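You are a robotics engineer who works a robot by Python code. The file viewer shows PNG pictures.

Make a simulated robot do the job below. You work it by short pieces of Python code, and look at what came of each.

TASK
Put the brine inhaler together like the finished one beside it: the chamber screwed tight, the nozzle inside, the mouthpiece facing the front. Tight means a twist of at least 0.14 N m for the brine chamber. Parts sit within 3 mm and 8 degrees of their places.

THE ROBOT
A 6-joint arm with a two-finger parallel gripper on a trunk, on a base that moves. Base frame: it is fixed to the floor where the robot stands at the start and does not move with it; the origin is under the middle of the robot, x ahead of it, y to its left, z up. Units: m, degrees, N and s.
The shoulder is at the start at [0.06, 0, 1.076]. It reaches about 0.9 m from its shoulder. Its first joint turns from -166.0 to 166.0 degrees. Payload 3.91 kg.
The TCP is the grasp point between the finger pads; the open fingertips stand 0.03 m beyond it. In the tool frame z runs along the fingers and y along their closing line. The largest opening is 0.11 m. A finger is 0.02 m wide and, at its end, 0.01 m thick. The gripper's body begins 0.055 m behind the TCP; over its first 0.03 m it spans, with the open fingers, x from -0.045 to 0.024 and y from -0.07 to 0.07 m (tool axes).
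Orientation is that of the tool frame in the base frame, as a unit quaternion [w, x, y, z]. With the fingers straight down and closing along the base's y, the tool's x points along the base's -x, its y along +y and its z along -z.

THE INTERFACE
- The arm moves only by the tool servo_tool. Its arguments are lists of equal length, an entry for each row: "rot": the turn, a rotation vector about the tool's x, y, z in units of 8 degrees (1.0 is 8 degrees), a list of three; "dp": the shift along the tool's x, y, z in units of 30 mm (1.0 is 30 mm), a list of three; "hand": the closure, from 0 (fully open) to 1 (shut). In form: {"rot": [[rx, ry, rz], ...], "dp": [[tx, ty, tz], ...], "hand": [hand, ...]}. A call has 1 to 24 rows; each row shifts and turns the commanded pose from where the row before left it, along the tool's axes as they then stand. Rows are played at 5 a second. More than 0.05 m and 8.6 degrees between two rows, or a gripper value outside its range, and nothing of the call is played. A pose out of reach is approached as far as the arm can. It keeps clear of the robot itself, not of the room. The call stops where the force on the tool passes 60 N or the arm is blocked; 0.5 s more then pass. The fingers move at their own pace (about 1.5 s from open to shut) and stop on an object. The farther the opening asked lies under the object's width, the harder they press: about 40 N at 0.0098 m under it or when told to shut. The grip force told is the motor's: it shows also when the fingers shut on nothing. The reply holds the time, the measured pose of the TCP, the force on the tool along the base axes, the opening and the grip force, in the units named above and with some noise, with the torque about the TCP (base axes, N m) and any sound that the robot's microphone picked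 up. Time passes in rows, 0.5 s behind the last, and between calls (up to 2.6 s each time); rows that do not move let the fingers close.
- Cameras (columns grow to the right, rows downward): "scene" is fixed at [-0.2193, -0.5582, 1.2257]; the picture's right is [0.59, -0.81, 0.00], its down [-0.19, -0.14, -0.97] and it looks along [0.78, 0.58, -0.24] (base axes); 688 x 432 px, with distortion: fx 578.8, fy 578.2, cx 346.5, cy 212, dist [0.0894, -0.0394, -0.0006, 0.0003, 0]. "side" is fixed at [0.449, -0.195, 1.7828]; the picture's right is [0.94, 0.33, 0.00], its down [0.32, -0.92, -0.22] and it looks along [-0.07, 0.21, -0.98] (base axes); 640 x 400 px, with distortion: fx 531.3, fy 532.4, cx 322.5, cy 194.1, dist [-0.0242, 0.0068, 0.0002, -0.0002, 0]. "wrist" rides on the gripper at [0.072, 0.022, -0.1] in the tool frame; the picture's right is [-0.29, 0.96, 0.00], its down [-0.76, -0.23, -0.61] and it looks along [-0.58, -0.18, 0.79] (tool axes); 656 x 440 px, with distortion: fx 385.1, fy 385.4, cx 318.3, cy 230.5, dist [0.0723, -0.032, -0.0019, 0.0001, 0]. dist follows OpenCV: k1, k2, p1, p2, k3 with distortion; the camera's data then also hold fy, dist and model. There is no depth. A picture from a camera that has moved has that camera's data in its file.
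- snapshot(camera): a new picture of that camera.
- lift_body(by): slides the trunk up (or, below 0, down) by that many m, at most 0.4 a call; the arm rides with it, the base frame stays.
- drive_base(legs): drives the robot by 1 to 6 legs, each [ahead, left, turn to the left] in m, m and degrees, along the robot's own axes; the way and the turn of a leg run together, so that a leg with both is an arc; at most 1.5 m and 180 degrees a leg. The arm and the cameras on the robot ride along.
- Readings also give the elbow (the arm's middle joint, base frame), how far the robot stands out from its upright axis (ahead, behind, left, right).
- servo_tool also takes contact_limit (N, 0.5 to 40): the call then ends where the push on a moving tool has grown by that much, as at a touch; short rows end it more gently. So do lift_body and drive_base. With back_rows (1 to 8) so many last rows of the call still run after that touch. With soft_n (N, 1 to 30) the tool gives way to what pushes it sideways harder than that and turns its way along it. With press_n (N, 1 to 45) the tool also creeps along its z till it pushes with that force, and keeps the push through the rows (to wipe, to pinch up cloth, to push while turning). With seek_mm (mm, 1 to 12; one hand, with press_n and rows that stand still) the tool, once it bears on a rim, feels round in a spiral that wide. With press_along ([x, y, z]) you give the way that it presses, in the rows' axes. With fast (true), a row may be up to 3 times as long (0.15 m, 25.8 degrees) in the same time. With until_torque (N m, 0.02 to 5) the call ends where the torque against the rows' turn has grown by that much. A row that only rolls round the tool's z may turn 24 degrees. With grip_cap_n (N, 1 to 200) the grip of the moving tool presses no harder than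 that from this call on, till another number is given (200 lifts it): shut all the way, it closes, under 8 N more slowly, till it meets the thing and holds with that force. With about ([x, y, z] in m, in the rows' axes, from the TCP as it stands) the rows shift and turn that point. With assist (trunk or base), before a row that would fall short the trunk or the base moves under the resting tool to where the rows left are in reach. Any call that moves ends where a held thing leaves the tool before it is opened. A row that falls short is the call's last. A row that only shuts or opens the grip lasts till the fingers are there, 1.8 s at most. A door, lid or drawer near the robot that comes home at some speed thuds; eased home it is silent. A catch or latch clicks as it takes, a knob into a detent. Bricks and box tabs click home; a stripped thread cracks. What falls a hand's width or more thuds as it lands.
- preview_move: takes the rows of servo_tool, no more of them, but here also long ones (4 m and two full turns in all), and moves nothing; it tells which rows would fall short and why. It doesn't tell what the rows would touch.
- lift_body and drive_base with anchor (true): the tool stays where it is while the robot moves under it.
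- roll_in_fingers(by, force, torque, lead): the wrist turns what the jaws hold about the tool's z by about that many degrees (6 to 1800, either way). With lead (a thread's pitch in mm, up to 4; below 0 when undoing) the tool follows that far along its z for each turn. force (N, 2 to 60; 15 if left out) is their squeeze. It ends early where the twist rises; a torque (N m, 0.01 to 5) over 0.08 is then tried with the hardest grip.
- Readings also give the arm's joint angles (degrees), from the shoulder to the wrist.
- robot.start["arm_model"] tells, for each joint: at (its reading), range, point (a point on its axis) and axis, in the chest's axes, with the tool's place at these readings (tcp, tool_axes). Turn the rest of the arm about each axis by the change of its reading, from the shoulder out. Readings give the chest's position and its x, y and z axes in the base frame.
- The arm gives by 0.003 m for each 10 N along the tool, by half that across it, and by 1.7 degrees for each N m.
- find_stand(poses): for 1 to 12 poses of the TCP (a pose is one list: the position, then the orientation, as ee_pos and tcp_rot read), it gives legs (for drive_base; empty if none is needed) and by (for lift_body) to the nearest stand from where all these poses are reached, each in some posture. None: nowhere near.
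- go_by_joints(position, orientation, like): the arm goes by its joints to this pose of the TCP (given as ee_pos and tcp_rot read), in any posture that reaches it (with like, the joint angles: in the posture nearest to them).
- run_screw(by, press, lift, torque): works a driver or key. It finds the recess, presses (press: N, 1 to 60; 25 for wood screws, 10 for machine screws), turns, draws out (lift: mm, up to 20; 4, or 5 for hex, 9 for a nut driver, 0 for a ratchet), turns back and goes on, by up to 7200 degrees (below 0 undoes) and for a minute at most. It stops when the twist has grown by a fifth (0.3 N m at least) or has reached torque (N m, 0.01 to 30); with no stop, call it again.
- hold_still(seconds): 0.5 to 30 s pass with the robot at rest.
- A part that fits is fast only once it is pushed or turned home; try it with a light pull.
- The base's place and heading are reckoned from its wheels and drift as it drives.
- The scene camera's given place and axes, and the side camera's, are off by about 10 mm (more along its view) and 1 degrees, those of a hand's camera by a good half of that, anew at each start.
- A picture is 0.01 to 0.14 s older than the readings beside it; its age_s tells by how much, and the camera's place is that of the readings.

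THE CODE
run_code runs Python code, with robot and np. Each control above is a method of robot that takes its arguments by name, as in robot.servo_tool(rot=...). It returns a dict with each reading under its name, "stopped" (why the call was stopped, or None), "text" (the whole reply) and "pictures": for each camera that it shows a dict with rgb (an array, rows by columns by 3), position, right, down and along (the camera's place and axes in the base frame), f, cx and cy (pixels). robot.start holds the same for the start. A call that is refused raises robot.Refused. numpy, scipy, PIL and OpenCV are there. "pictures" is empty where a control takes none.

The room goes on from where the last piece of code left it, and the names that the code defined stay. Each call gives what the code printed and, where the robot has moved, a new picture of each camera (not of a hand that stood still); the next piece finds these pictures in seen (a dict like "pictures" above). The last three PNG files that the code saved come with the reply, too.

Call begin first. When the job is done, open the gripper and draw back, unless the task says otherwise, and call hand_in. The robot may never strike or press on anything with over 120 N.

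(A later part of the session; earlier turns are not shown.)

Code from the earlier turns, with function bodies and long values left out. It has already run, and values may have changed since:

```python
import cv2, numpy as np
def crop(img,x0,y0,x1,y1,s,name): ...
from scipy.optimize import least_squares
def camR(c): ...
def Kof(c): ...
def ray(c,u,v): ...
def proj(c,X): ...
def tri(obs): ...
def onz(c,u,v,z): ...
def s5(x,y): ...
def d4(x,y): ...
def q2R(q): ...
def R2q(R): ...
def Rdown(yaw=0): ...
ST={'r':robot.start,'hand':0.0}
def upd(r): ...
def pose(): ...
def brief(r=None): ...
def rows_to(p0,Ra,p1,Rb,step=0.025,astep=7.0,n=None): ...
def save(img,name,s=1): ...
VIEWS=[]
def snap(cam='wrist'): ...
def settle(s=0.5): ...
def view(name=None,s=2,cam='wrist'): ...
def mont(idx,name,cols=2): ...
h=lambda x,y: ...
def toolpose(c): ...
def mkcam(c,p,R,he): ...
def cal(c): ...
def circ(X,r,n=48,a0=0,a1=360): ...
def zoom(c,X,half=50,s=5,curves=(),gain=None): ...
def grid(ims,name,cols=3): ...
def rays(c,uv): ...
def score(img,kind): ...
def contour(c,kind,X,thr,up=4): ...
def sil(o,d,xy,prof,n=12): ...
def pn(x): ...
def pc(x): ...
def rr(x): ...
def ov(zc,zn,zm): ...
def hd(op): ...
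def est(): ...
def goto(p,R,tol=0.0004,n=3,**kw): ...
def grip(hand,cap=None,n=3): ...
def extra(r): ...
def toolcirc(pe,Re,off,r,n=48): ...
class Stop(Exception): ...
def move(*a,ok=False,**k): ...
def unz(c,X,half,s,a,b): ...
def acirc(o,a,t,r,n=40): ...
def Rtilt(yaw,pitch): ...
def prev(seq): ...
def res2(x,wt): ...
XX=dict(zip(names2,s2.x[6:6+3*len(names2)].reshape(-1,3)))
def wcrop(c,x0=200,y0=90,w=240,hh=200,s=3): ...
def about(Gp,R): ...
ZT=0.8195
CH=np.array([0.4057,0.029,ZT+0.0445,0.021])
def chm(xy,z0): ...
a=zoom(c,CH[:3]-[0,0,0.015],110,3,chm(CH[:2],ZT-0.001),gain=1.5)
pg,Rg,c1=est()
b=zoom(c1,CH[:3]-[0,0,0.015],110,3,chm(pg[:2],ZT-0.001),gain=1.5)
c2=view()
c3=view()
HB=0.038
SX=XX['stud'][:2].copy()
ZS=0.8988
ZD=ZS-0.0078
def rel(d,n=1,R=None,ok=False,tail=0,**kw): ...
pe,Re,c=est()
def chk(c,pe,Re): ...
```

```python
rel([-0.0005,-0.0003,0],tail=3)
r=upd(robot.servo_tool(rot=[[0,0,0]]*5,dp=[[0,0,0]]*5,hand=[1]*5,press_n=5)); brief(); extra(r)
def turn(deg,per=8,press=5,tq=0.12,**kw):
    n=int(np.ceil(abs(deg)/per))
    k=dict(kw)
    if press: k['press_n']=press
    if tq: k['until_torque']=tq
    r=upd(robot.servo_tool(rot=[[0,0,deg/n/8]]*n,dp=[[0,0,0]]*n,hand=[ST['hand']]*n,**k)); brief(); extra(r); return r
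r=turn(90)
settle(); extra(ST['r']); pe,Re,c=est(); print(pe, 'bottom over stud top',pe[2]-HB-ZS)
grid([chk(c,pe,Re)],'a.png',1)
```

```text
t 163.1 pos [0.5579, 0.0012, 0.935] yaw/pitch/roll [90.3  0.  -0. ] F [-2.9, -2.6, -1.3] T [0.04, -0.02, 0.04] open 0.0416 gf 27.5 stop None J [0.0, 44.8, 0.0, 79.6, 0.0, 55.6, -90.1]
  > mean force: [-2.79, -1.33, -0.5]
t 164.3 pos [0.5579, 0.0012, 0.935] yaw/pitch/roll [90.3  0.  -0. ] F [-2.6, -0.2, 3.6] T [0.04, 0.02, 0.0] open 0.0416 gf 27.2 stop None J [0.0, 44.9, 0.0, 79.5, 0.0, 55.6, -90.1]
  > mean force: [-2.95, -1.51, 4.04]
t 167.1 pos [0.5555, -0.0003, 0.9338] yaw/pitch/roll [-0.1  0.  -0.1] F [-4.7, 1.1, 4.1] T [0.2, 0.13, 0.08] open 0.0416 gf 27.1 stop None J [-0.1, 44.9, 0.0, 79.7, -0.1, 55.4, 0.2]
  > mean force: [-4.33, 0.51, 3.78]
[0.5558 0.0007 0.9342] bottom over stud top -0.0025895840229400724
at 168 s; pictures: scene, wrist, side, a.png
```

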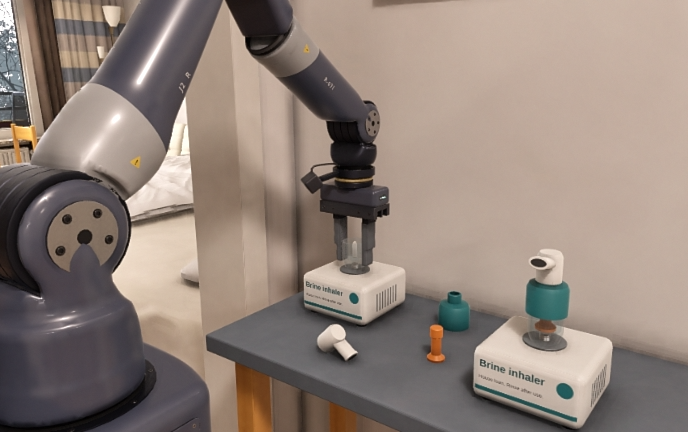

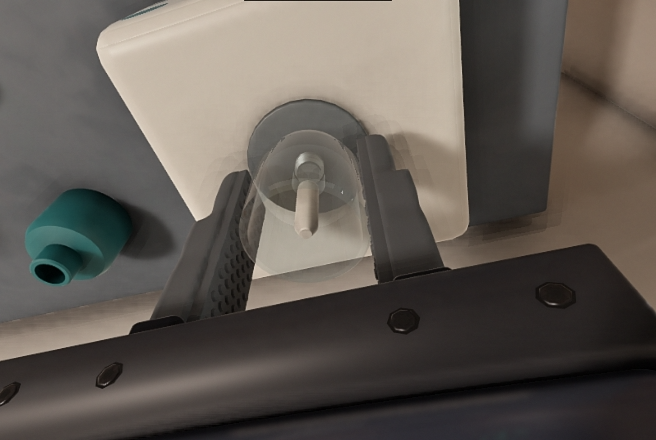

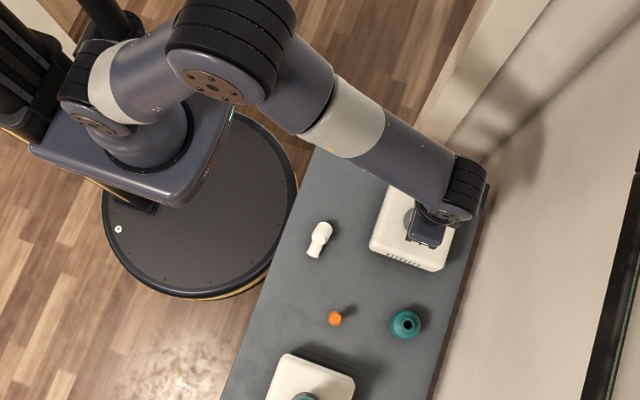

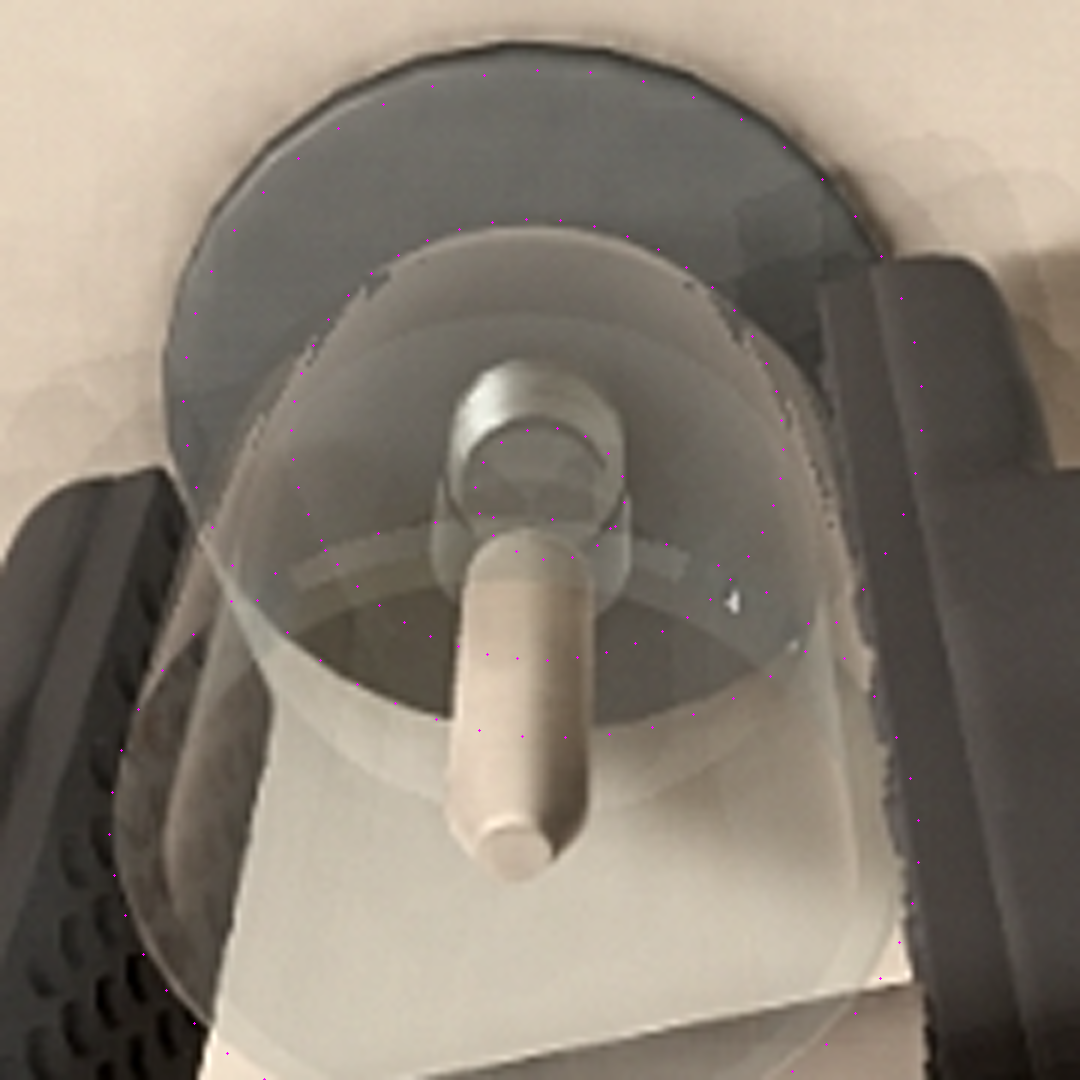

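```python
def wrench(n=6):
    Fs=[];Ts=[]
    for i in range(n):
        settle(); Fs.append(ST['r']['wrist_force']); Ts.append(ST['r']['wrist_torque'])
    F_,T_=np.mean(Fs,0),np.mean(Ts,0); print('mean F',F_,'T',T_); return F_,T_
F_,T_=wrench()
rel([F_[0]*0.00015,F_[1]*0.00015,0],tail=2)
F_,T_=wrench(4)
r=turn(90)
F_,T_=wrench()
pe,Re,c=est(); print(pe, 'bottom over stud top',pe[2]-HB-ZS)
grid([chk(c,pe,Re)],'a.png',1)
```

```text
mean F [-4.0833  0.75    4.0667] T [0.1567 0.1133 0.015 ]
t 171.3 pos [0.5555, -0.0003, 0.9338] yaw/pitch/roll [-0.1  0.  -0.1] F [-4.2, 0.6, 3.9] T [0.13, 0.08, 0.01] open 0.0416 gf 27.6 stop None J [-0.1, 44.9, 0.0, 79.7, -0.1, 55.4, 0.2]
  > mean force: [-3.68, 0.82, 3.96]
mean F [-4.1    0.075  4.225] T [ 0.155   0.1175 -0.0075]
t 176.2 pos [0.5562, 0.0026, 0.9342] yaw/pitch/roll [-90.2   0.   -0.2] F [-1.7, 1.3, 3.8] T [0.06, 0.22, 0.04] open 0.0416 gf 26.7 stop None J [-0.2, 44.9, 0.0, 79.6, -0.1, 55.4, 90.3]
mean F [-2.25    2.2167  4.4   ] T [0.0467 0.0983 0.    ]
[0.5566 0.0022 0.9344] bottom over stud top -0.002374635580015938
at 179 s; pictures: scene, wrist, side, a.png
```

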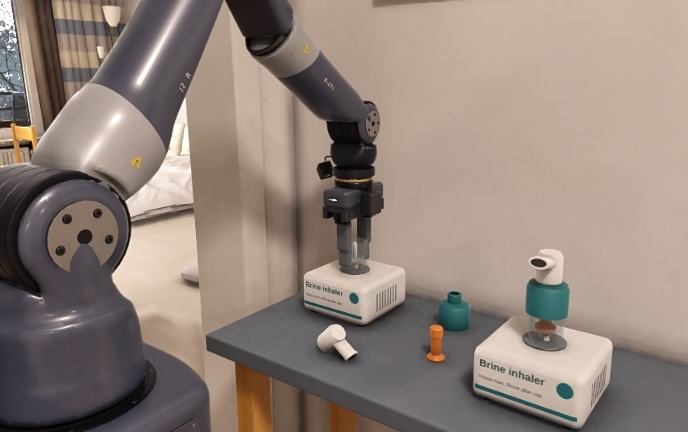

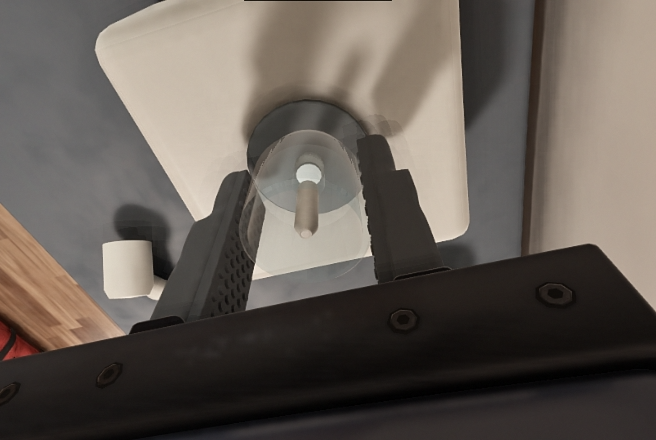

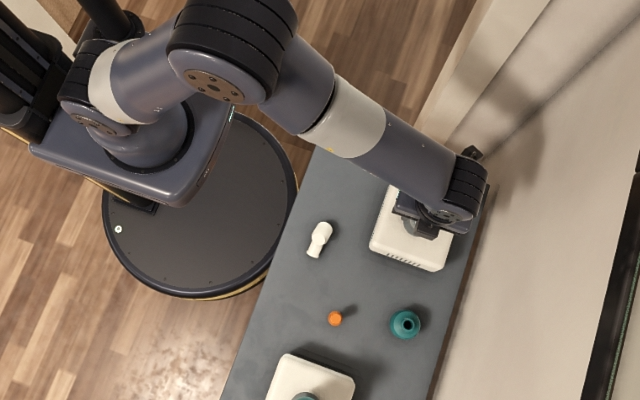

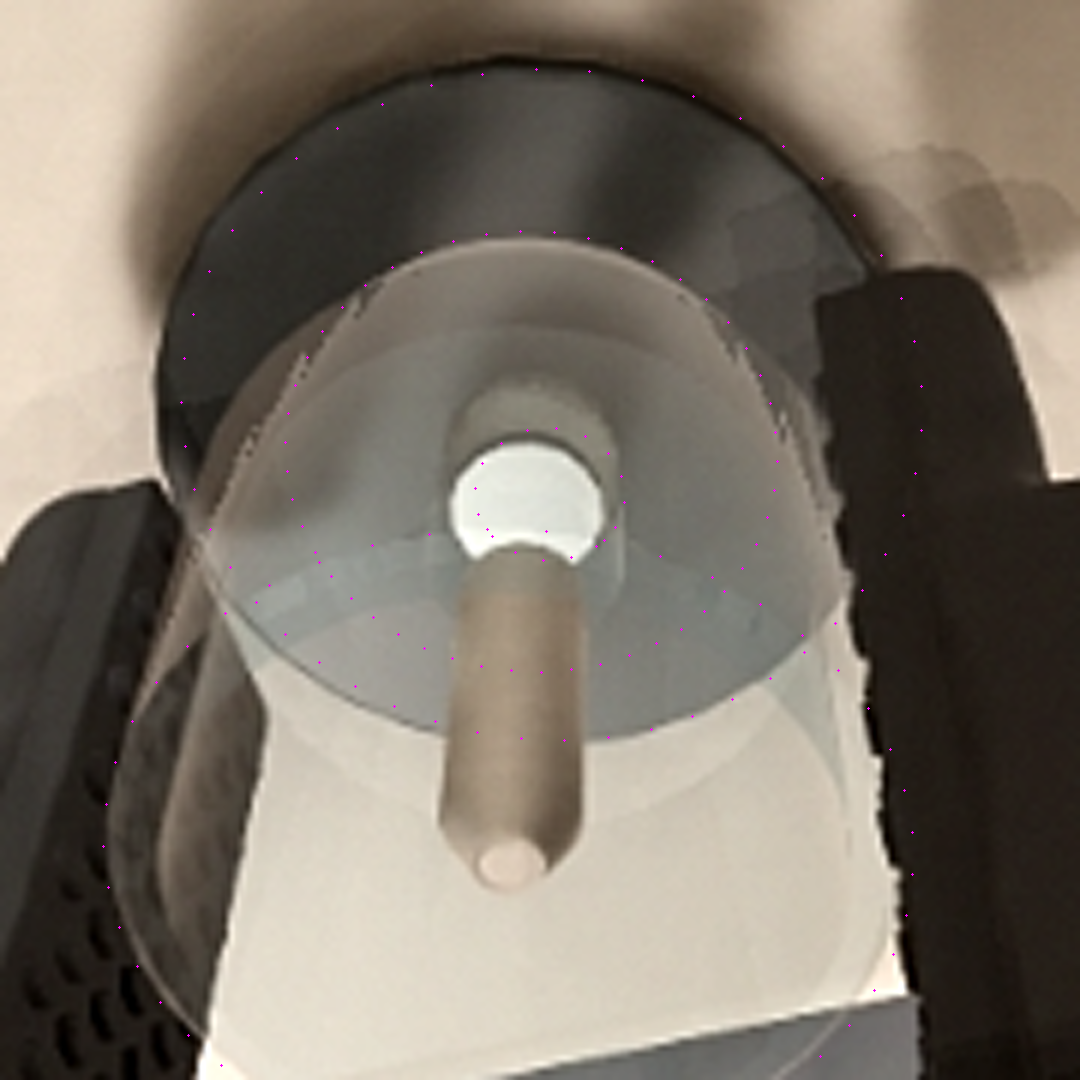

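```python
def disc_edge(c):
    g=c['rgb'].astype(float).mean(2); out=[]
    for x in range(300,325,3):
        col=g[85:125,x-1:x+2].mean(1); d=np.diff(col); k=np.argmin(d); w=np.clip(-d[k-1:k+2],0,None); out.append(85+k+.5+(w[2]-w[0])/w.sum())
    return np.mean(out)
print([round(disc_edge(c),2) for c in VIEWS[-4:]])
rel([-0.0003,0.0003,0.0022],n=3,tail=3)
c=view(); print(disc_edge(c))
```

```text
[np.float64(92.21), np.float64(98.64), np.float64(99.03), np.float64(99.43)]
t 180.5 pos [0.5562, 0.0026, 0.9342] yaw/pitch/roll [-90.2  -0.1  -0.1] F [1.4, 3.2, 1.4] T [0.04, 0.02, 0.0] open 0.0416 gf 27.2 stop None J [-0.2, 44.9, 0.0, 79.7, 0.0, 55.3, 90.3]
  > mean force: [1.6, 2.22, 1.96]
99.38616578978696
at 181 s; pictures: scene, wrist, side
```

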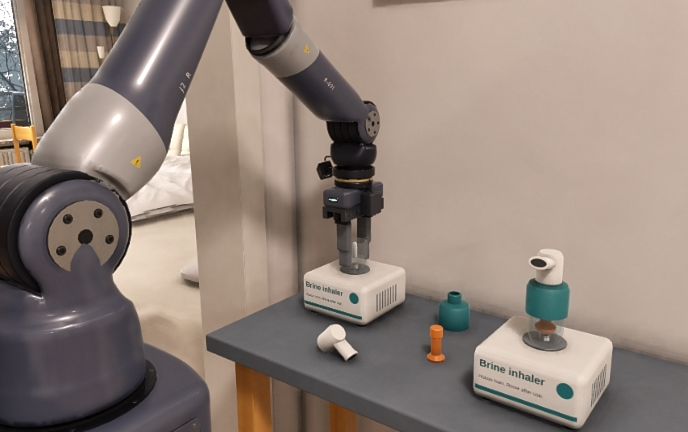

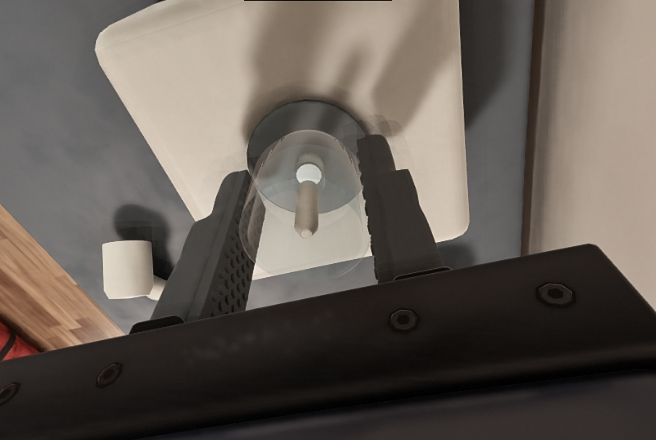

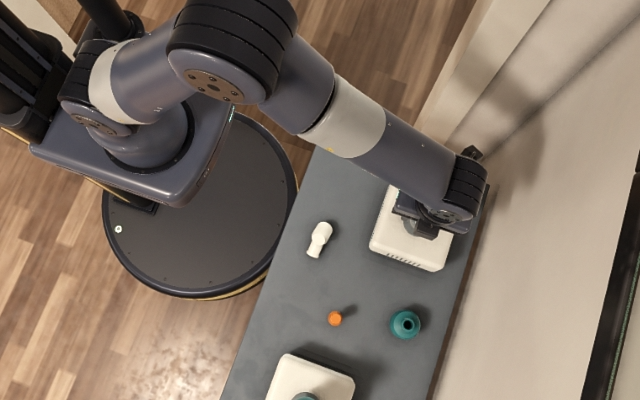

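```python
for i in range(4):
    r=rel([0.0001,0.0001,0.001],n=1,tail=3)
    c=view(); e=disc_edge(c); print(e)
    F_=np.array(eval([l for l in r['text'].split('\n') if l.startswith('mean force')][0].split(':')[1]))
    if F_[2]<-2 or e<98.5: break
print(r.keys())
```

```text
t 181.4 pos [0.5563, 0.0026, 0.9342] yaw/pitch/roll [-90.2   0.   -0. ] F [-0.5, 1.1, -0.8] T [-0.01, 0.0, -0.02] open 0.0416 gf 27.1 stop None J [-0.2, 44.9, 0.0, 79.7, -0.1, 55.4, 90.4]
  > mean force: [-0.08, 0.99, -0.7]
98.92805475970201
t 182.3 pos [0.5563, 0.0026, 0.9342] yaw/pitch/roll [-90.2   0.   -0. ] F [-0.7, 0.1, -4.5] T [0.0, 0.02, -0.03] open 0.0416 gf 27.3 stop None J [-0.2, 44.9, 0.0, 79.7, -0.1, 55.4, 90.4]
  > mean force: [-0.24, 0.94, -3.33]
98.93671407737979
dict_keys(['stopped', 'text', 'time_s', 'ee_pos', 'tcp_rot', 'wrist_force', 'mean force', 'wrist_torque', 'opening', 'gripper_force', 'joint angles', 'elbow', "joints allow a turn about the tool's z of", 'trunk travel left (down, up)', 'robot x, y, heading', 'stands out', 'chest position', 'chest axes', 'pictures'])
at 182 s; pictures: scene, wrist, side
```

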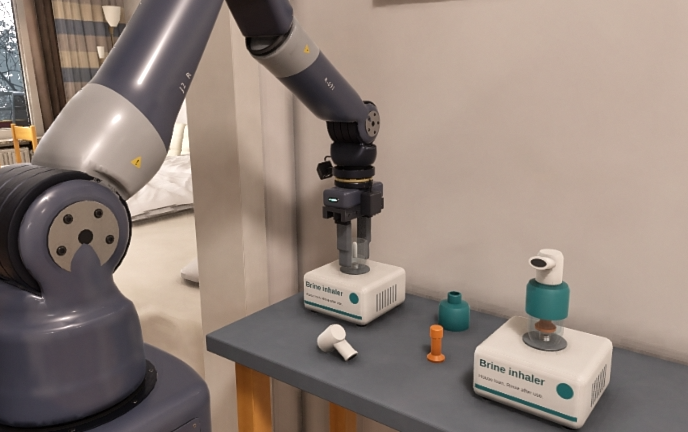

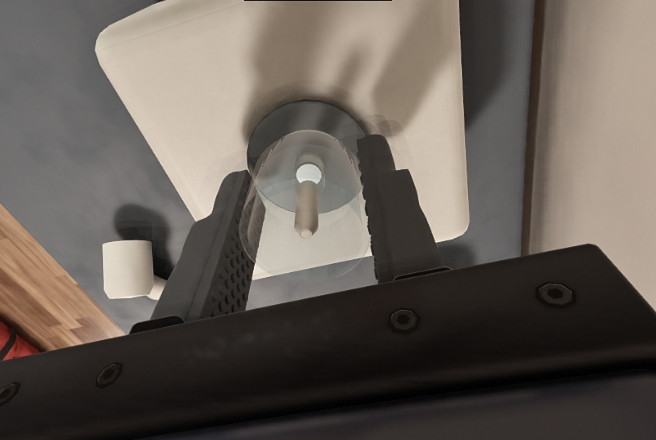

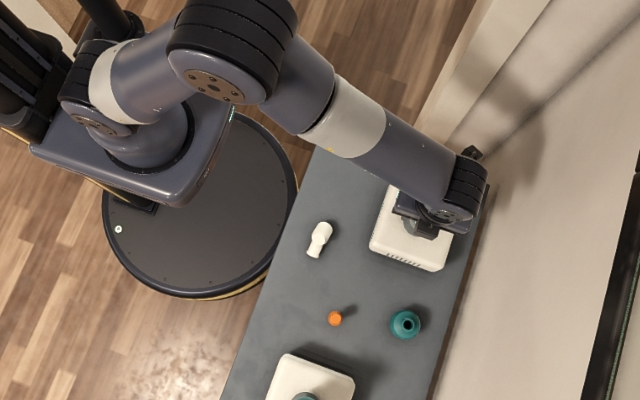

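```python
rel([0,0,-0.001],tail=2)
def bot_edge(c):
    g=c['rgb'].astype(float).mean(2); out=[]
    for x in range(300,315,3):
        col=g[112:140,x-1:x+2].mean(1); d=np.diff(col); k=np.argmax(d[1:-1])+1; w=np.clip(d[k-1:k+2],0,None); out.append(112+k+.5+(w[2]-w[0])/w.sum())
    return np.median(out)
def back(deg=180):
    grip(hd(0.058),None,3)
    n=int(np.ceil(deg/15))
    r=upd(robot.servo_tool(rot=[[0,0,-deg/n/8]]*n,dp=[[0,0,0]]*n,hand=[ST['hand']]*n)); brief(); extra(r)
    assert not r['stopped']
def stroke(cap=7):
    back()
    grip(1.0,cap,10); c=view(); print('edges',disc_edge(c),bot_edge(c)); ims=[wcrop(c,220,80,180,170,3)]
    for k in range(2):
        r=turn(90,per=5,press=2,tq=0.1); c=view(); print('edges',disc_edge(c),bot_edge(c)); ims.append(wcrop(c,220,80,180,170,3))
        if r['stopped']: break
    grid(ims,'a.png',3)
    return r
r=stroke()
```

```text
t 183.0 pos [0.5563, 0.0026, 0.9342] yaw/pitch/roll [-90.2   0.   -0. ] F [-1.0, 0.4, -4.4] T [-0.01, 0.0, 0.03] open 0.0416 gf 27.1 stop None J [-0.2, 44.9, 0.0, 79.7, -0.1, 55.4, 90.4]
  > mean force: [-1.04, 0.16, -4.27]
t 184.2 pos [0.5565, 0.0016, 0.9342] yaw/pitch/roll [-90.2   0.2   0. ] F [0.1, -0.7, 0.0] T [0.03, 0.01, 0.03] open 0.0585 gf 0.0 stop None J [-0.2, 44.9, 0.0, 79.5, -0.1, 55.6, 90.4]
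  > mean force: [-0.06, 0.24, -0.95]
t 187.0 pos [0.5556, 0.0007, 0.9352] yaw/pitch/roll [89.8  0.1 -0.1] F [0.2, 0.6, 0.1] T [0.01, 0.04, 0.03] open 0.0585 gf 0.1 stop None J [0.0, 44.8, 0.0, 79.6, -0.1, 55.5, -89.8]
t 190.4 pos [0.5569, 0.0012, 0.9342] yaw/pitch/roll [89.8 -0.2 -0.3] F [0.4, 0.4, 0.5] T [-0.02, -0.07, -0.02] open 0.0419 gf 6.3 stop None J [-0.2, 44.8, 0.0, 79.8, -0.3, 55.2, -89.5]
  > mean force: [0.41, 0.56, 0.08]
edges 97.23343080496699 127.09166666666667
t 194.4 pos [0.5558, 0.0007, 0.9343] yaw/pitch/roll [-0.2 -0.2 -0.1] F [2.0, -1.6, 2.0] T [0.07, -0.05, 0.01] open 0.0419 gf 5.9 stop None J [-0.1, 44.8, 0.0, 79.9, -0.1, 55.0, 0.4]
edges 97.49306219396344 127.11235955056179
t 198.4 pos [0.5566, 0.0013, 0.9332] yaw/pitch/roll [-90.5  -0.1  -0.2] F [1.0, 0.5, 1.9] T [0.0, -0.04, 0.01] open 0.0419 gf 6.0 stop None J [-0.2, 45.0, 0.0, 79.8, -0.3, 55.1, 90.7]
edges 98.66918357194663 127.7483660130719
at 198 s; pictures: scene, wrist, side, a.png
```

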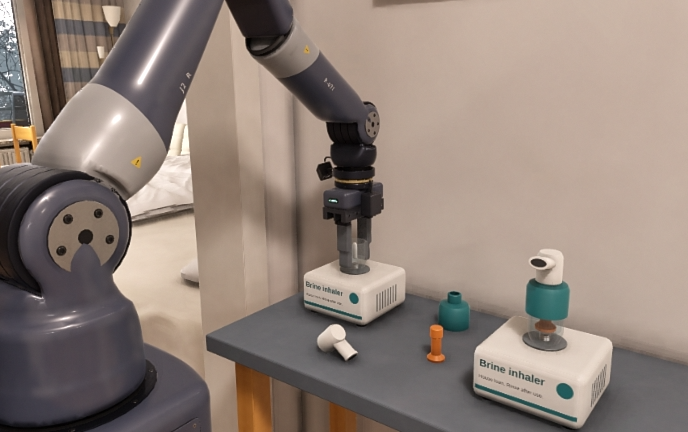

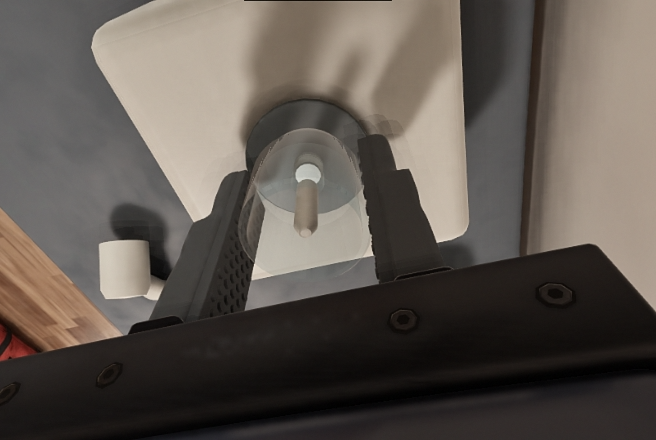

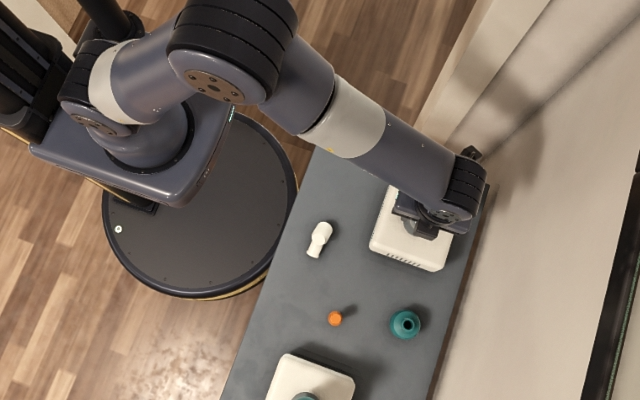

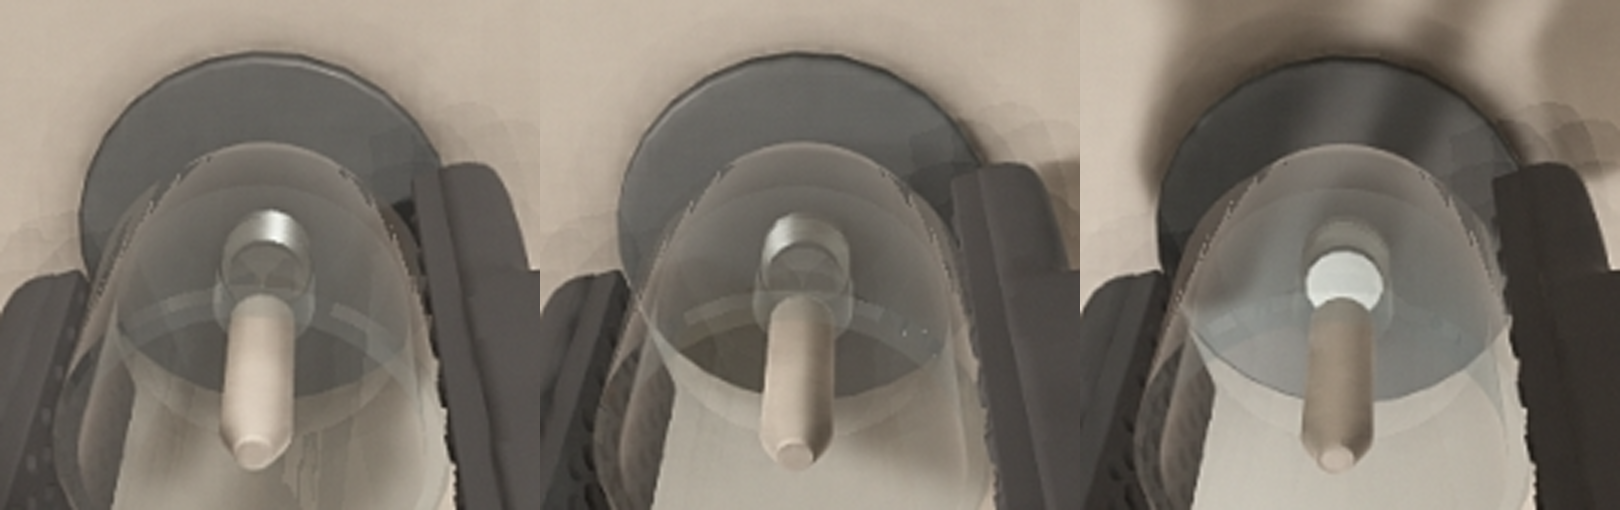

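```python
import io, contextlib
def quiet(f,*a,**k):
    b=io.StringIO()
    with contextlib.redirect_stdout(b): r=f(*a,**k)
    return r,b.getvalue()
for i in range(4):
    r,t=quiet(stroke); 
    for l in t.split('\n'):
        if l.startswith('edges'): a,b=map(float,l.split()[1:]); print('  gap %.2f (disc %.2f)'%(b-a,a))
    brief()
    if r['stopped']: print(t); break
```

```text
gap 28.99 (disc 99.58)
  gap 28.63 (disc 99.87)
  gap 29.34 (disc 99.31)
t 213.7 pos [0.5572, 0.0009, 0.9319] yaw/pitch/roll [-90.2  -0.1  -0.1] F [0.3, 0.2, 2.2] T [0.0, -0.05, 0.07] open 0.0416 gf 8.3 stop None J [-0.1, 45.1, 0.0, 79.8, -0.1, 55.0, 90.3]
  gap 28.15 (disc 99.50)
  gap 27.88 (disc 99.62)
  gap 28.52 (disc 99.08)
t 228.8 pos [0.5572, 0.0015, 0.9309] yaw/pitch/roll [-90.2  -0.1  -0.2] F [-0.7, 0.3, 1.6] T [0.02, -0.04, 0.01] open 0.0415 gf 7.9 stop None J [-0.1, 45.2, 0.0, 79.8, -0.2, 54.9, 90.5]
  gap 27.15 (disc 101.31)
  gap 27.12 (disc 101.00)
  gap 27.28 (disc 100.49)
t 244.0 pos [0.5553, -0.0, 0.9294] yaw/pitch/roll [-90.3  -0.1  -0.1] F [-3.5, -0.9, 2.7] T [-0.06, 0.16, 0.01] open 0.042 gf 8.0 stop None J [-0.1, 45.3, 0.0, 79.8, -0.1, 54.8, 90.5]
  gap 26.95 (disc 102.88)
  gap 26.59 (disc 102.88)
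  gap 25.96 (disc 103.43)
t 258.9 pos [0.5571, 0.0017, 0.929] yaw/pitch/roll [-74.5   0.1  -0.1] F [-1.6, 0.9, -0.3] T [0.01, -0.01, -0.14] open 0.0419 gf 8.5 stop stopped in row 16: the torque grew by the amount asked; the commanded pose is now the measured one J [-0.1, 45.5, 0.0, 79.7, -0.1, 54.8, 74.6]
t 244.9 pos [0.5569, 0.0012, 0.9288] yaw/pitch/roll [-90.3   0.   -0.2] F [-0.2, -0.8, 0.1] T [0.04, -0.01, 0.01] open 0.0579 gf 0.1 stop None J [-0.1, 45.4, 0.0, 79.7, -0.2, 54.8, 90.5]
  > mean force: [-0.68, -0.19, 0.52]
t 247.7 pos [0.5565, 0.0011, 0.9283] yaw/pitch/roll [90.1 -0.2 -0.2] F [0.4, -0.1, 0.2] T [0.01, 0.0, 0.02] open 0.0579 gf 0.2 stop None J [-0.2, 45.4, 0.0, 79.9, -0.3, 54.6, -89.8]
t 251.1 pos [0.5572, 0.0009, 0.9287] yaw/pitch/roll [90.  -0.2 -0.2] F [-2.2, -2.1, -0.2] T [0.01, -0.05, 0.02] open 0.0418 gf 8.5 stop None J [-0.1, 45.4, 0.0, 79.8, -0.2, 54.7, -89.8]
  > mean force: [-1.72, -0.67, 0.02]
edges 102.88089627301866 129.8341968911917
t 255.2 pos [0.557, 0.0016, 0.9293] yaw/pitch/roll [ 0.1 -0.1  0. ] F [-3.4, -1.6, 3.7] T [-0.03, -0.02, 0.0] open 0.0419 gf 8.6 stop None J [-0.1, 45.5, 0.0, 79.8, 0.0, 54.7, 0.1]
edges 102.87688475343803 129.4630681818182
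t 258.9 pos [0.5571, 0.0017, 0.929] yaw/pitch/roll [-74.5   0.1  -0.1] F [-1.6, 0.9, -0.3] T [0.01, -0.01, -0.14] open 0.0419 gf 8.5 stop stopped in row 16: the torque grew by the amount asked; the commanded pose is now the measured one J [-0.1, 45.5, 0.0, 79.7, -0.1, 54.8, 74.6]
  > stopped in row 16: the torque grew by the amount asked; the commanded pose is now the measured one
edges 103.43166511955152 129.39391979301422
at 259 s; pictures: scene, wrist, side, a.png
```

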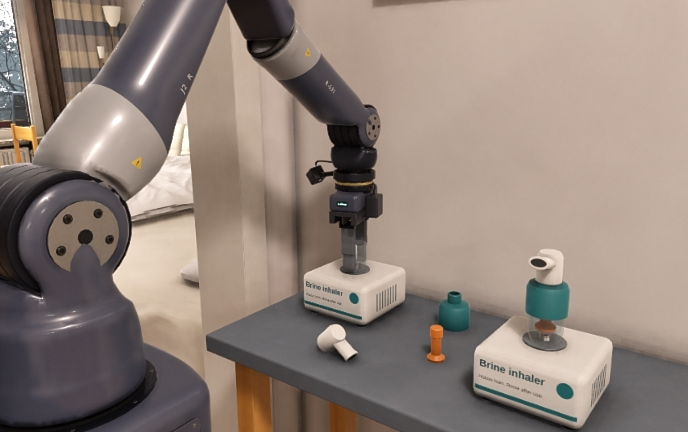

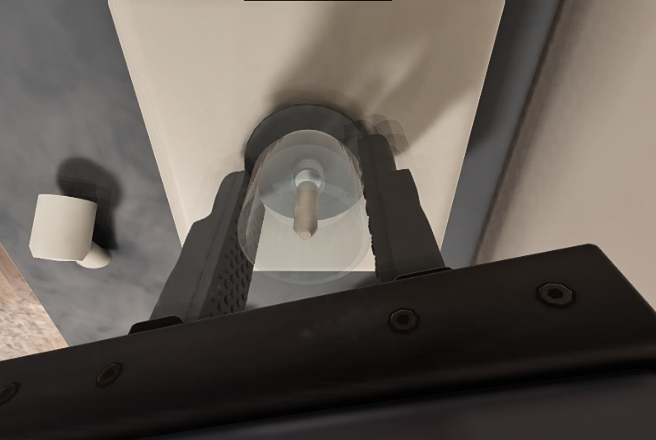

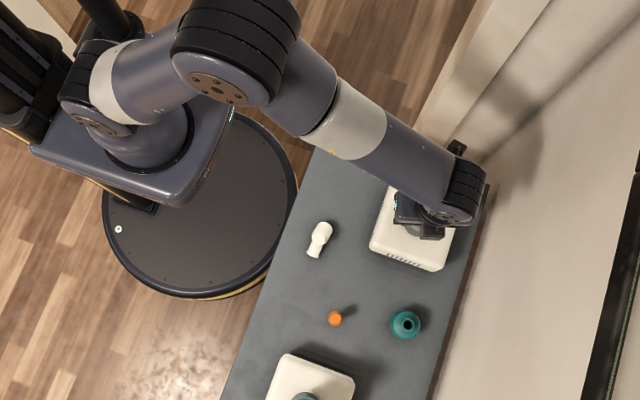

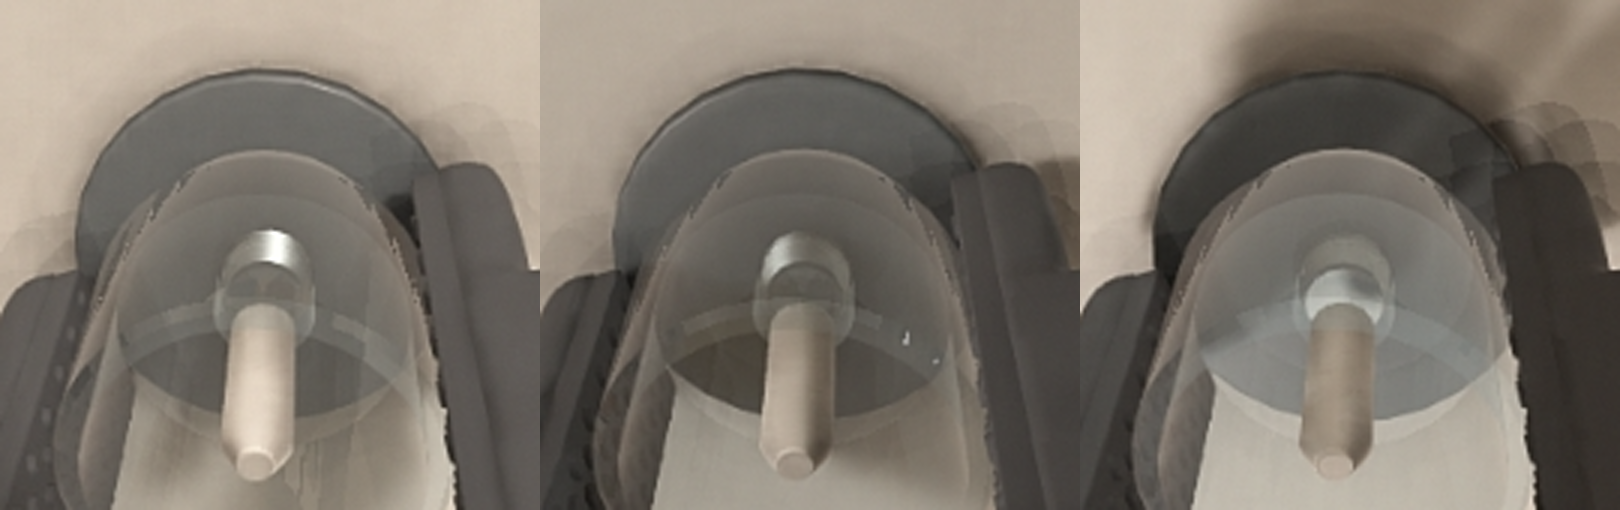

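```python
F_,T_=wrench(6)
grip(1.0,20,4)
F_,T_=wrench(4)
def tight(deg):
    r=upd(robot.servo_tool(rot=[[0,0,deg/8]]+[[0,0,0]],dp=[[0,0,0]]*2,hand=[ST['hand']]*2)); extra(r) if r['stopped'] or 'sound' in r['text'] else None
    (F_,T_),_=quiet(wrench,4); print('J6',ST['r']['joint angles'][-1],'F',F_.round(1),'T',T_.round(3)); return T_[2]
for i in range(6):
    t=tight(0.5)
    if t>0.17: break
```

```text
mean F [-0.8333  1.1333  0.1333] T [ 0.0017 -0.045  -0.13  ]
t 262.8 pos [0.5571, 0.0017, 0.929] yaw/pitch/roll [-74.5   0.1  -0.1] F [-1.3, 0.5, -0.5] T [0.05, -0.02, -0.03] open 0.0417 gf 19.3 stop None J [-0.1, 45.5, 0.0, 79.7, -0.1, 54.8, 74.5]
  > mean force: [-0.65, 0.71, 0.03]
mean F [-0.275  1.15  -0.6  ] T [ 0.025  -0.0325  0.0025]
J6 74.8 F [-2.5 -1.1  1.2] T [ 0.012 -0.015  0.12 ]
J6 75.0 F [-0.4  0.9  0.1] T [ 0.008 -0.04   0.152]
J6 75.8 F [-0.6  0.4 -0.3] T [ 0.025 -0.04   0.138]
J6 76.1 F [-2.4 -0.9  0. ] T [ 0.025 -0.045  0.155]
J6 76.7 F [-0.4  0.7 -0.3] T [ 0.02  -0.045  0.173]
at 277 s; pictures: scene, wrist, side
```

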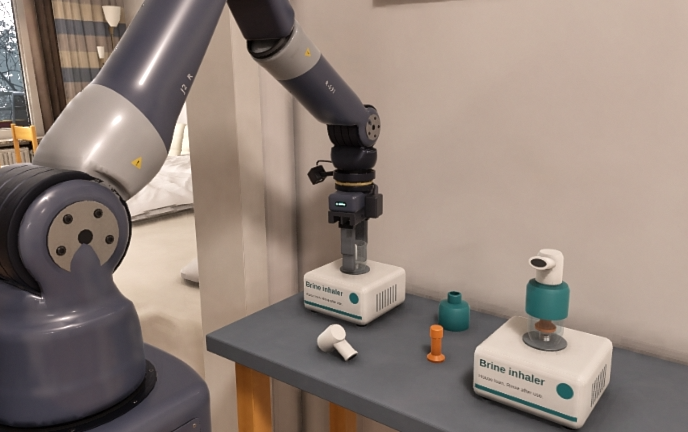

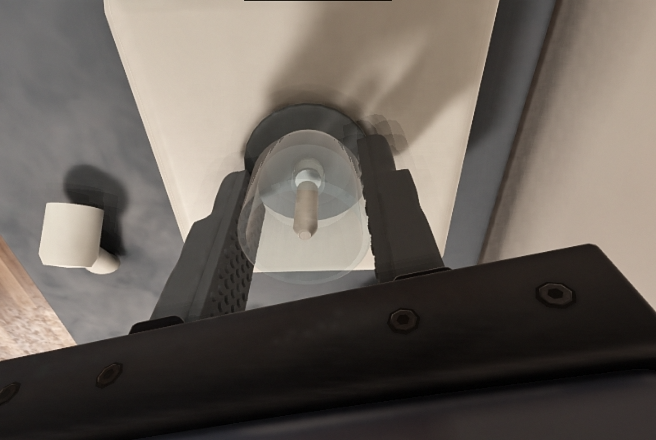

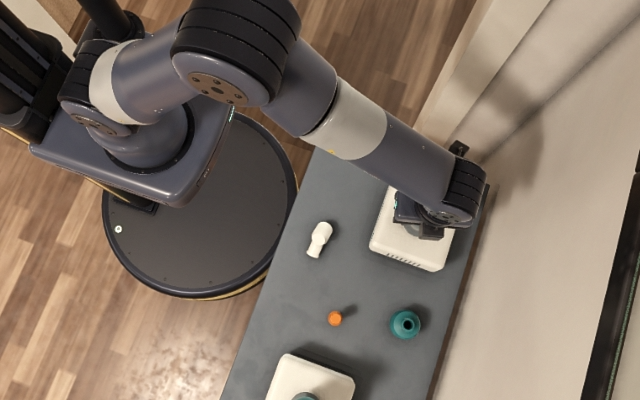

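```python
for i in range(12):
    t=tight(1.0)
    if t>0.215: break
F_,T_=wrench(8)
```

```text
J6 77.5 F [-2.7 -1.2  0.3] T [ 0.028 -0.065  0.165]
J6 78.7 F [-2.7 -1.1  0.1] T [ 0.02  -0.045  0.165]
J6 79.6 F [-0.4  0.6 -0.6] T [ 0.02  -0.038  0.193]
J6 80.7 F [-0.5  0.5  1.8] T [ 0.02  -0.025  0.212]
J6 81.5 F [0.3 0.4 2. ] T [ 0.025 -0.028  0.215]
mean F [0.025  0.2375 1.9625] T [ 0.0087 -0.0125  0.205 ]
at 295 s; pictures: scene, wrist, side
```

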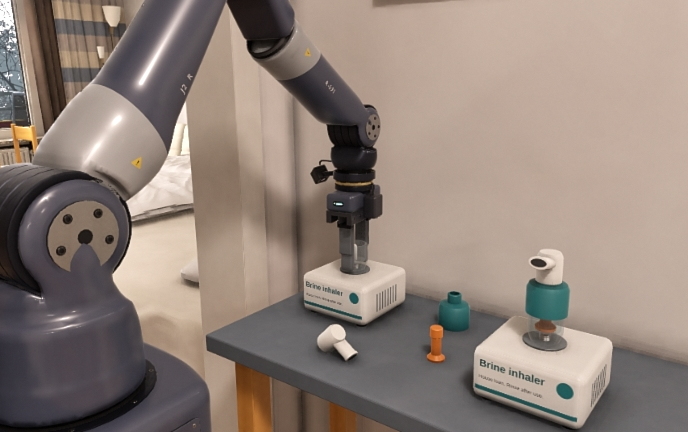

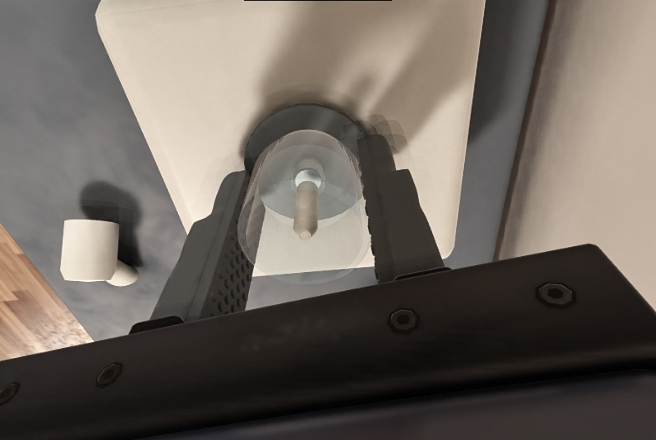

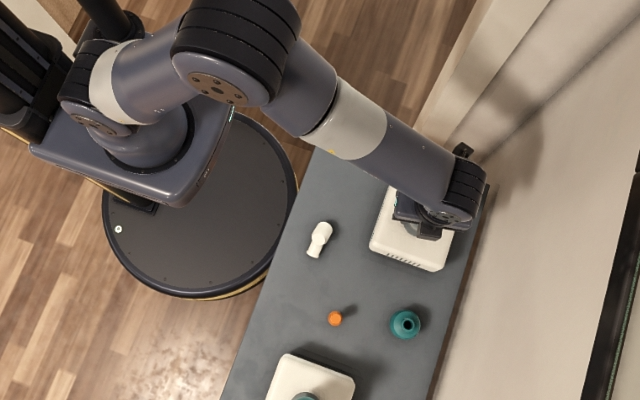

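```python
t=tight(1.0); t=tight(1.0); F_,T_=wrench(6)
grip(hd(0.062),None,3)
rel([0,0,0.05],n=5)
move([0.545,0.0,0.985],Rdown(0)); settle(); pe,Re,cA=est(); iA=len(VIEWS)-1
move([0.557,-0.01,0.985],Rdown(90)); settle(); pe,Re,cB=est(); iB=len(VIEWS)-1
grid([zoom(c,[*SX,0.915],80,5,chm(SX,ZD)+[circ([*SX,ZD],0.026)],gain=1.3) for c in (cA,cB)],'a.png',2)
```

```text
J6 82.6 F [ 2.  -2.   1.4] T [ 0.022 -0.015  0.215]
J6 83.6 F [ 2.2 -2.5  1.8] T [ 0.002 -0.002  0.222]
mean F [ 2.05 -2.2   2.15] T [ 0.0167 -0.0083  0.2083]
t 304.1 pos [0.5568, 0.0023, 0.9291] yaw/pitch/roll [-83.8   0.1  -0.2] F [0.0, -0.5, 0.3] T [0.01, 0.01, 0.02] open 0.0624 gf 0.1 stop None J [-0.2, 45.5, 0.0, 79.8, -0.2, 54.7, 84.2]
  > mean force: [0.29, -0.39, 0.02]
t 305.5 pos [0.5565, 0.0006, 0.9782] yaw/pitch/roll [-83.8   0.1  -0.2] F [0.2, -1.0, 0.0] T [0.0, -0.01, -0.02] open 0.0624 gf 0.1 stop None J [-0.2, 40.8, 0.0, 77.7, -0.2, 61.5, 84.2]
t 308.5 pos [0.5452, 0.0019, 0.9862] yaw/pitch/roll [ 0.3  0.1 -0.1] F [0.5, -0.1, -0.6] T [0.02, 0.0, -0.01] open 0.0624 gf 0.0 stop None J [-0.1, 38.5, 0.0, 80.2, 0.0, 61.2, -0.2]
t 312.0 pos [0.5568, -0.0118, 0.9837] yaw/pitch/roll [90.  0. -0.] F [1.0, 0.0, 1.0] T [-0.01, 0.01, 0.01] open 0.0624 gf 0.1 stop None J [1.3, 40.4, 0.0, 77.4, 0.1, 62.2, -91.4]
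at 313 s; pictures: scene, wrist, side, a.png
```

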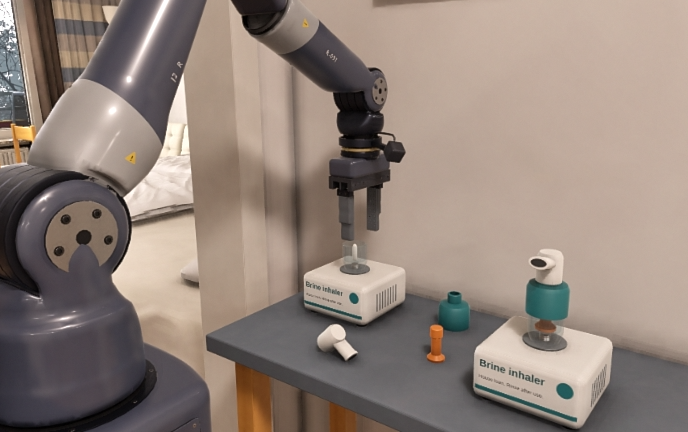

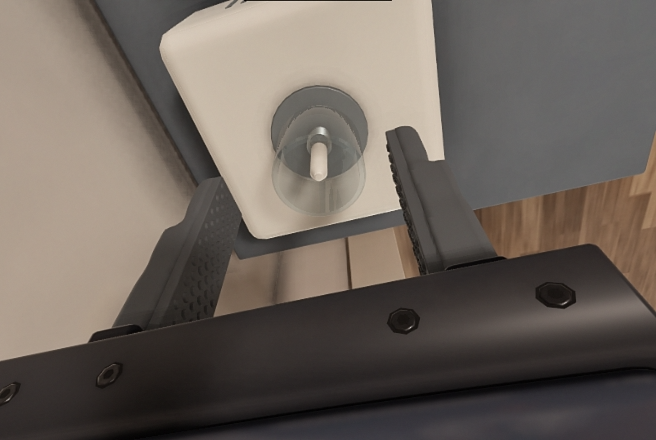

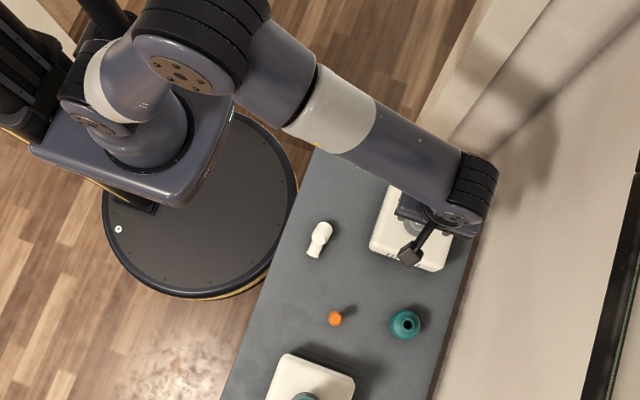

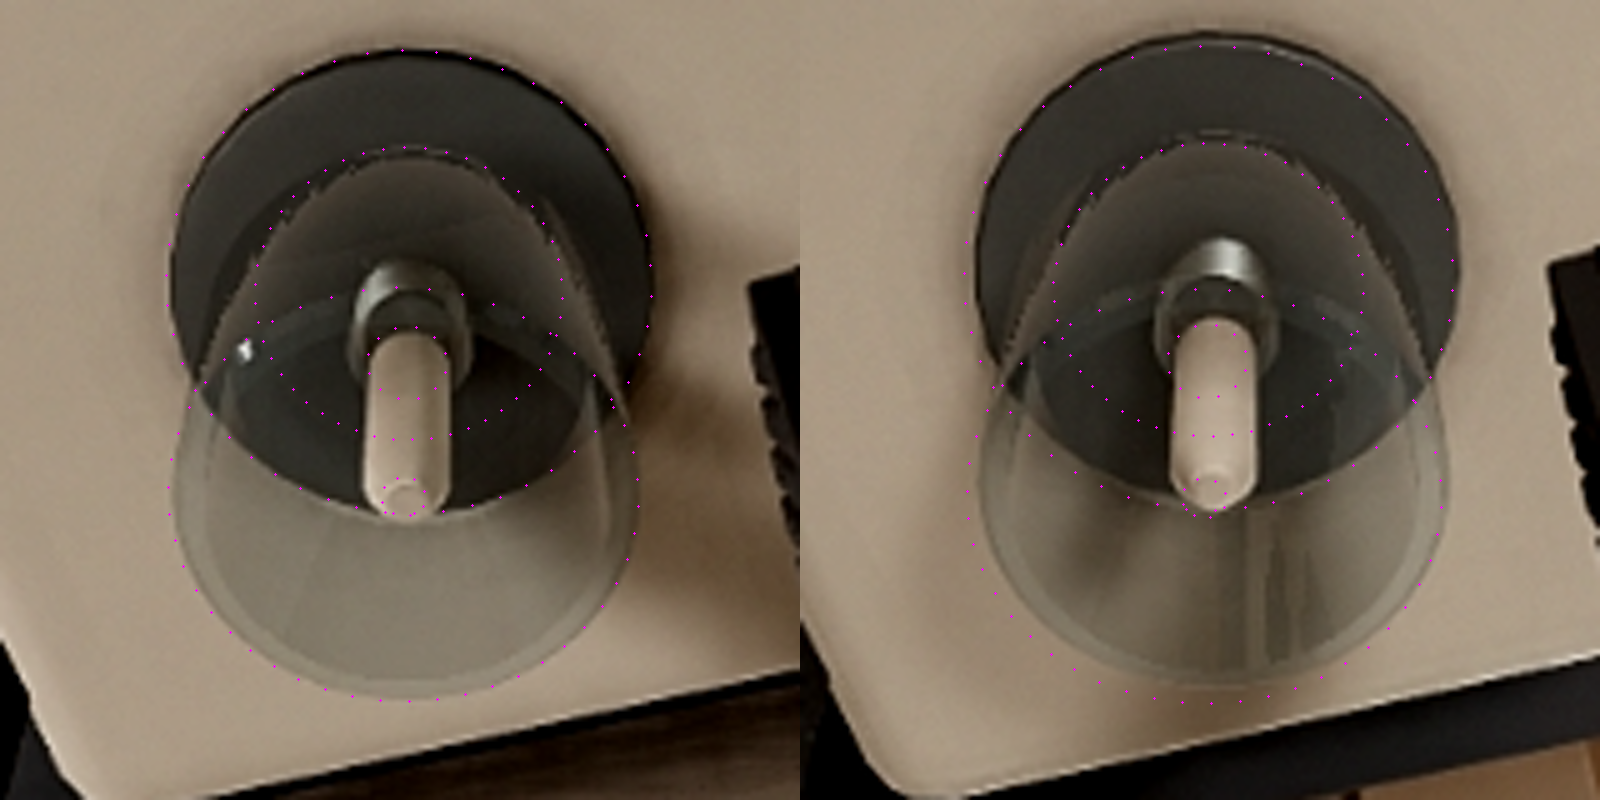

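```python
SX=np.array([0.5570,0.0011])
NX=np.array([0.4755,-0.1975]); ZT=0.8187
NP=[(0,0.0127),(0.002,0.0127),(0.0055,0.007),(0.034,0.007),(0.035,0.0088),(0.0478,0.0088)]
def nzm(xy,z0): return [circ([*xy,z0+z],r,24) for z,r in NP]
move([0.52,-0.10,1.0],Rdown(40),hand=hd(0.045))
move([NX[0],NX[1],0.94],Rdown(0))
pe,Re,c=goto([NX[0],NX[1],0.905],Rdown(0),step=0.01)
def fitn(c,xy,z0,free=False):
    uv=contour(c,'o',[*xy,z0+0.03],0.6); o_,d_=rays(c,uv)
    f=(lambda x:sil(o_,d_,x[:2],[(x[2]+z,r) for z,r in NP])*1000) if free else (lambda x:sil(o_,d_,x[:2],[(z0+z,r) for z,r in NP])*1000)
    s=least_squares(f,[*xy,z0] if free else [*xy],x_scale=.001,loss='soft_l1',f_scale=0.2); return s.x,np.std(s.fun)
print(fitn(c,NX,ZT),fitn(c,NX,ZT,True))
grid([zoom(c,[*NX,ZT+0.025],70,6,nzm(NX,ZT))],'a.png',1)
```

```text
t 315.1 pos [0.5214, -0.0988, 1.0009] yaw/pitch/roll [40.2 -0.1  0.3] F [-0.6, 0.3, 1.2] T [0.03, 0.05, 0.05] open 0.0453 gf 0.1 stop None J [12.4, 35.6, 0.0, 82.2, 0.4, 62.1, -52.9]
t 316.8 pos [0.4746, -0.196, 0.938] yaw/pitch/roll [-0.2  0.1  0.1] F [-0.2, 0.1, -0.5] T [0.02, -0.04, 0.01] open 0.0453 gf 0.1 stop None J [25.5, 39.9, 0.0, 87.8, 0.2, 52.3, -25.3]
est [ 0.4754 -0.1969  0.9048] [-0.17  0.01  0.24] F [0.5, -0.2, -1.1] open 0.0453
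(array([ 0.476 , -0.1967]), np.float64(0.2987709547757269)) (array([ 0.4762, -0.1968,  0.8183]), np.float64(0.28667791498761913))
at 321 s; pictures: scene, wrist, side, a.png
```

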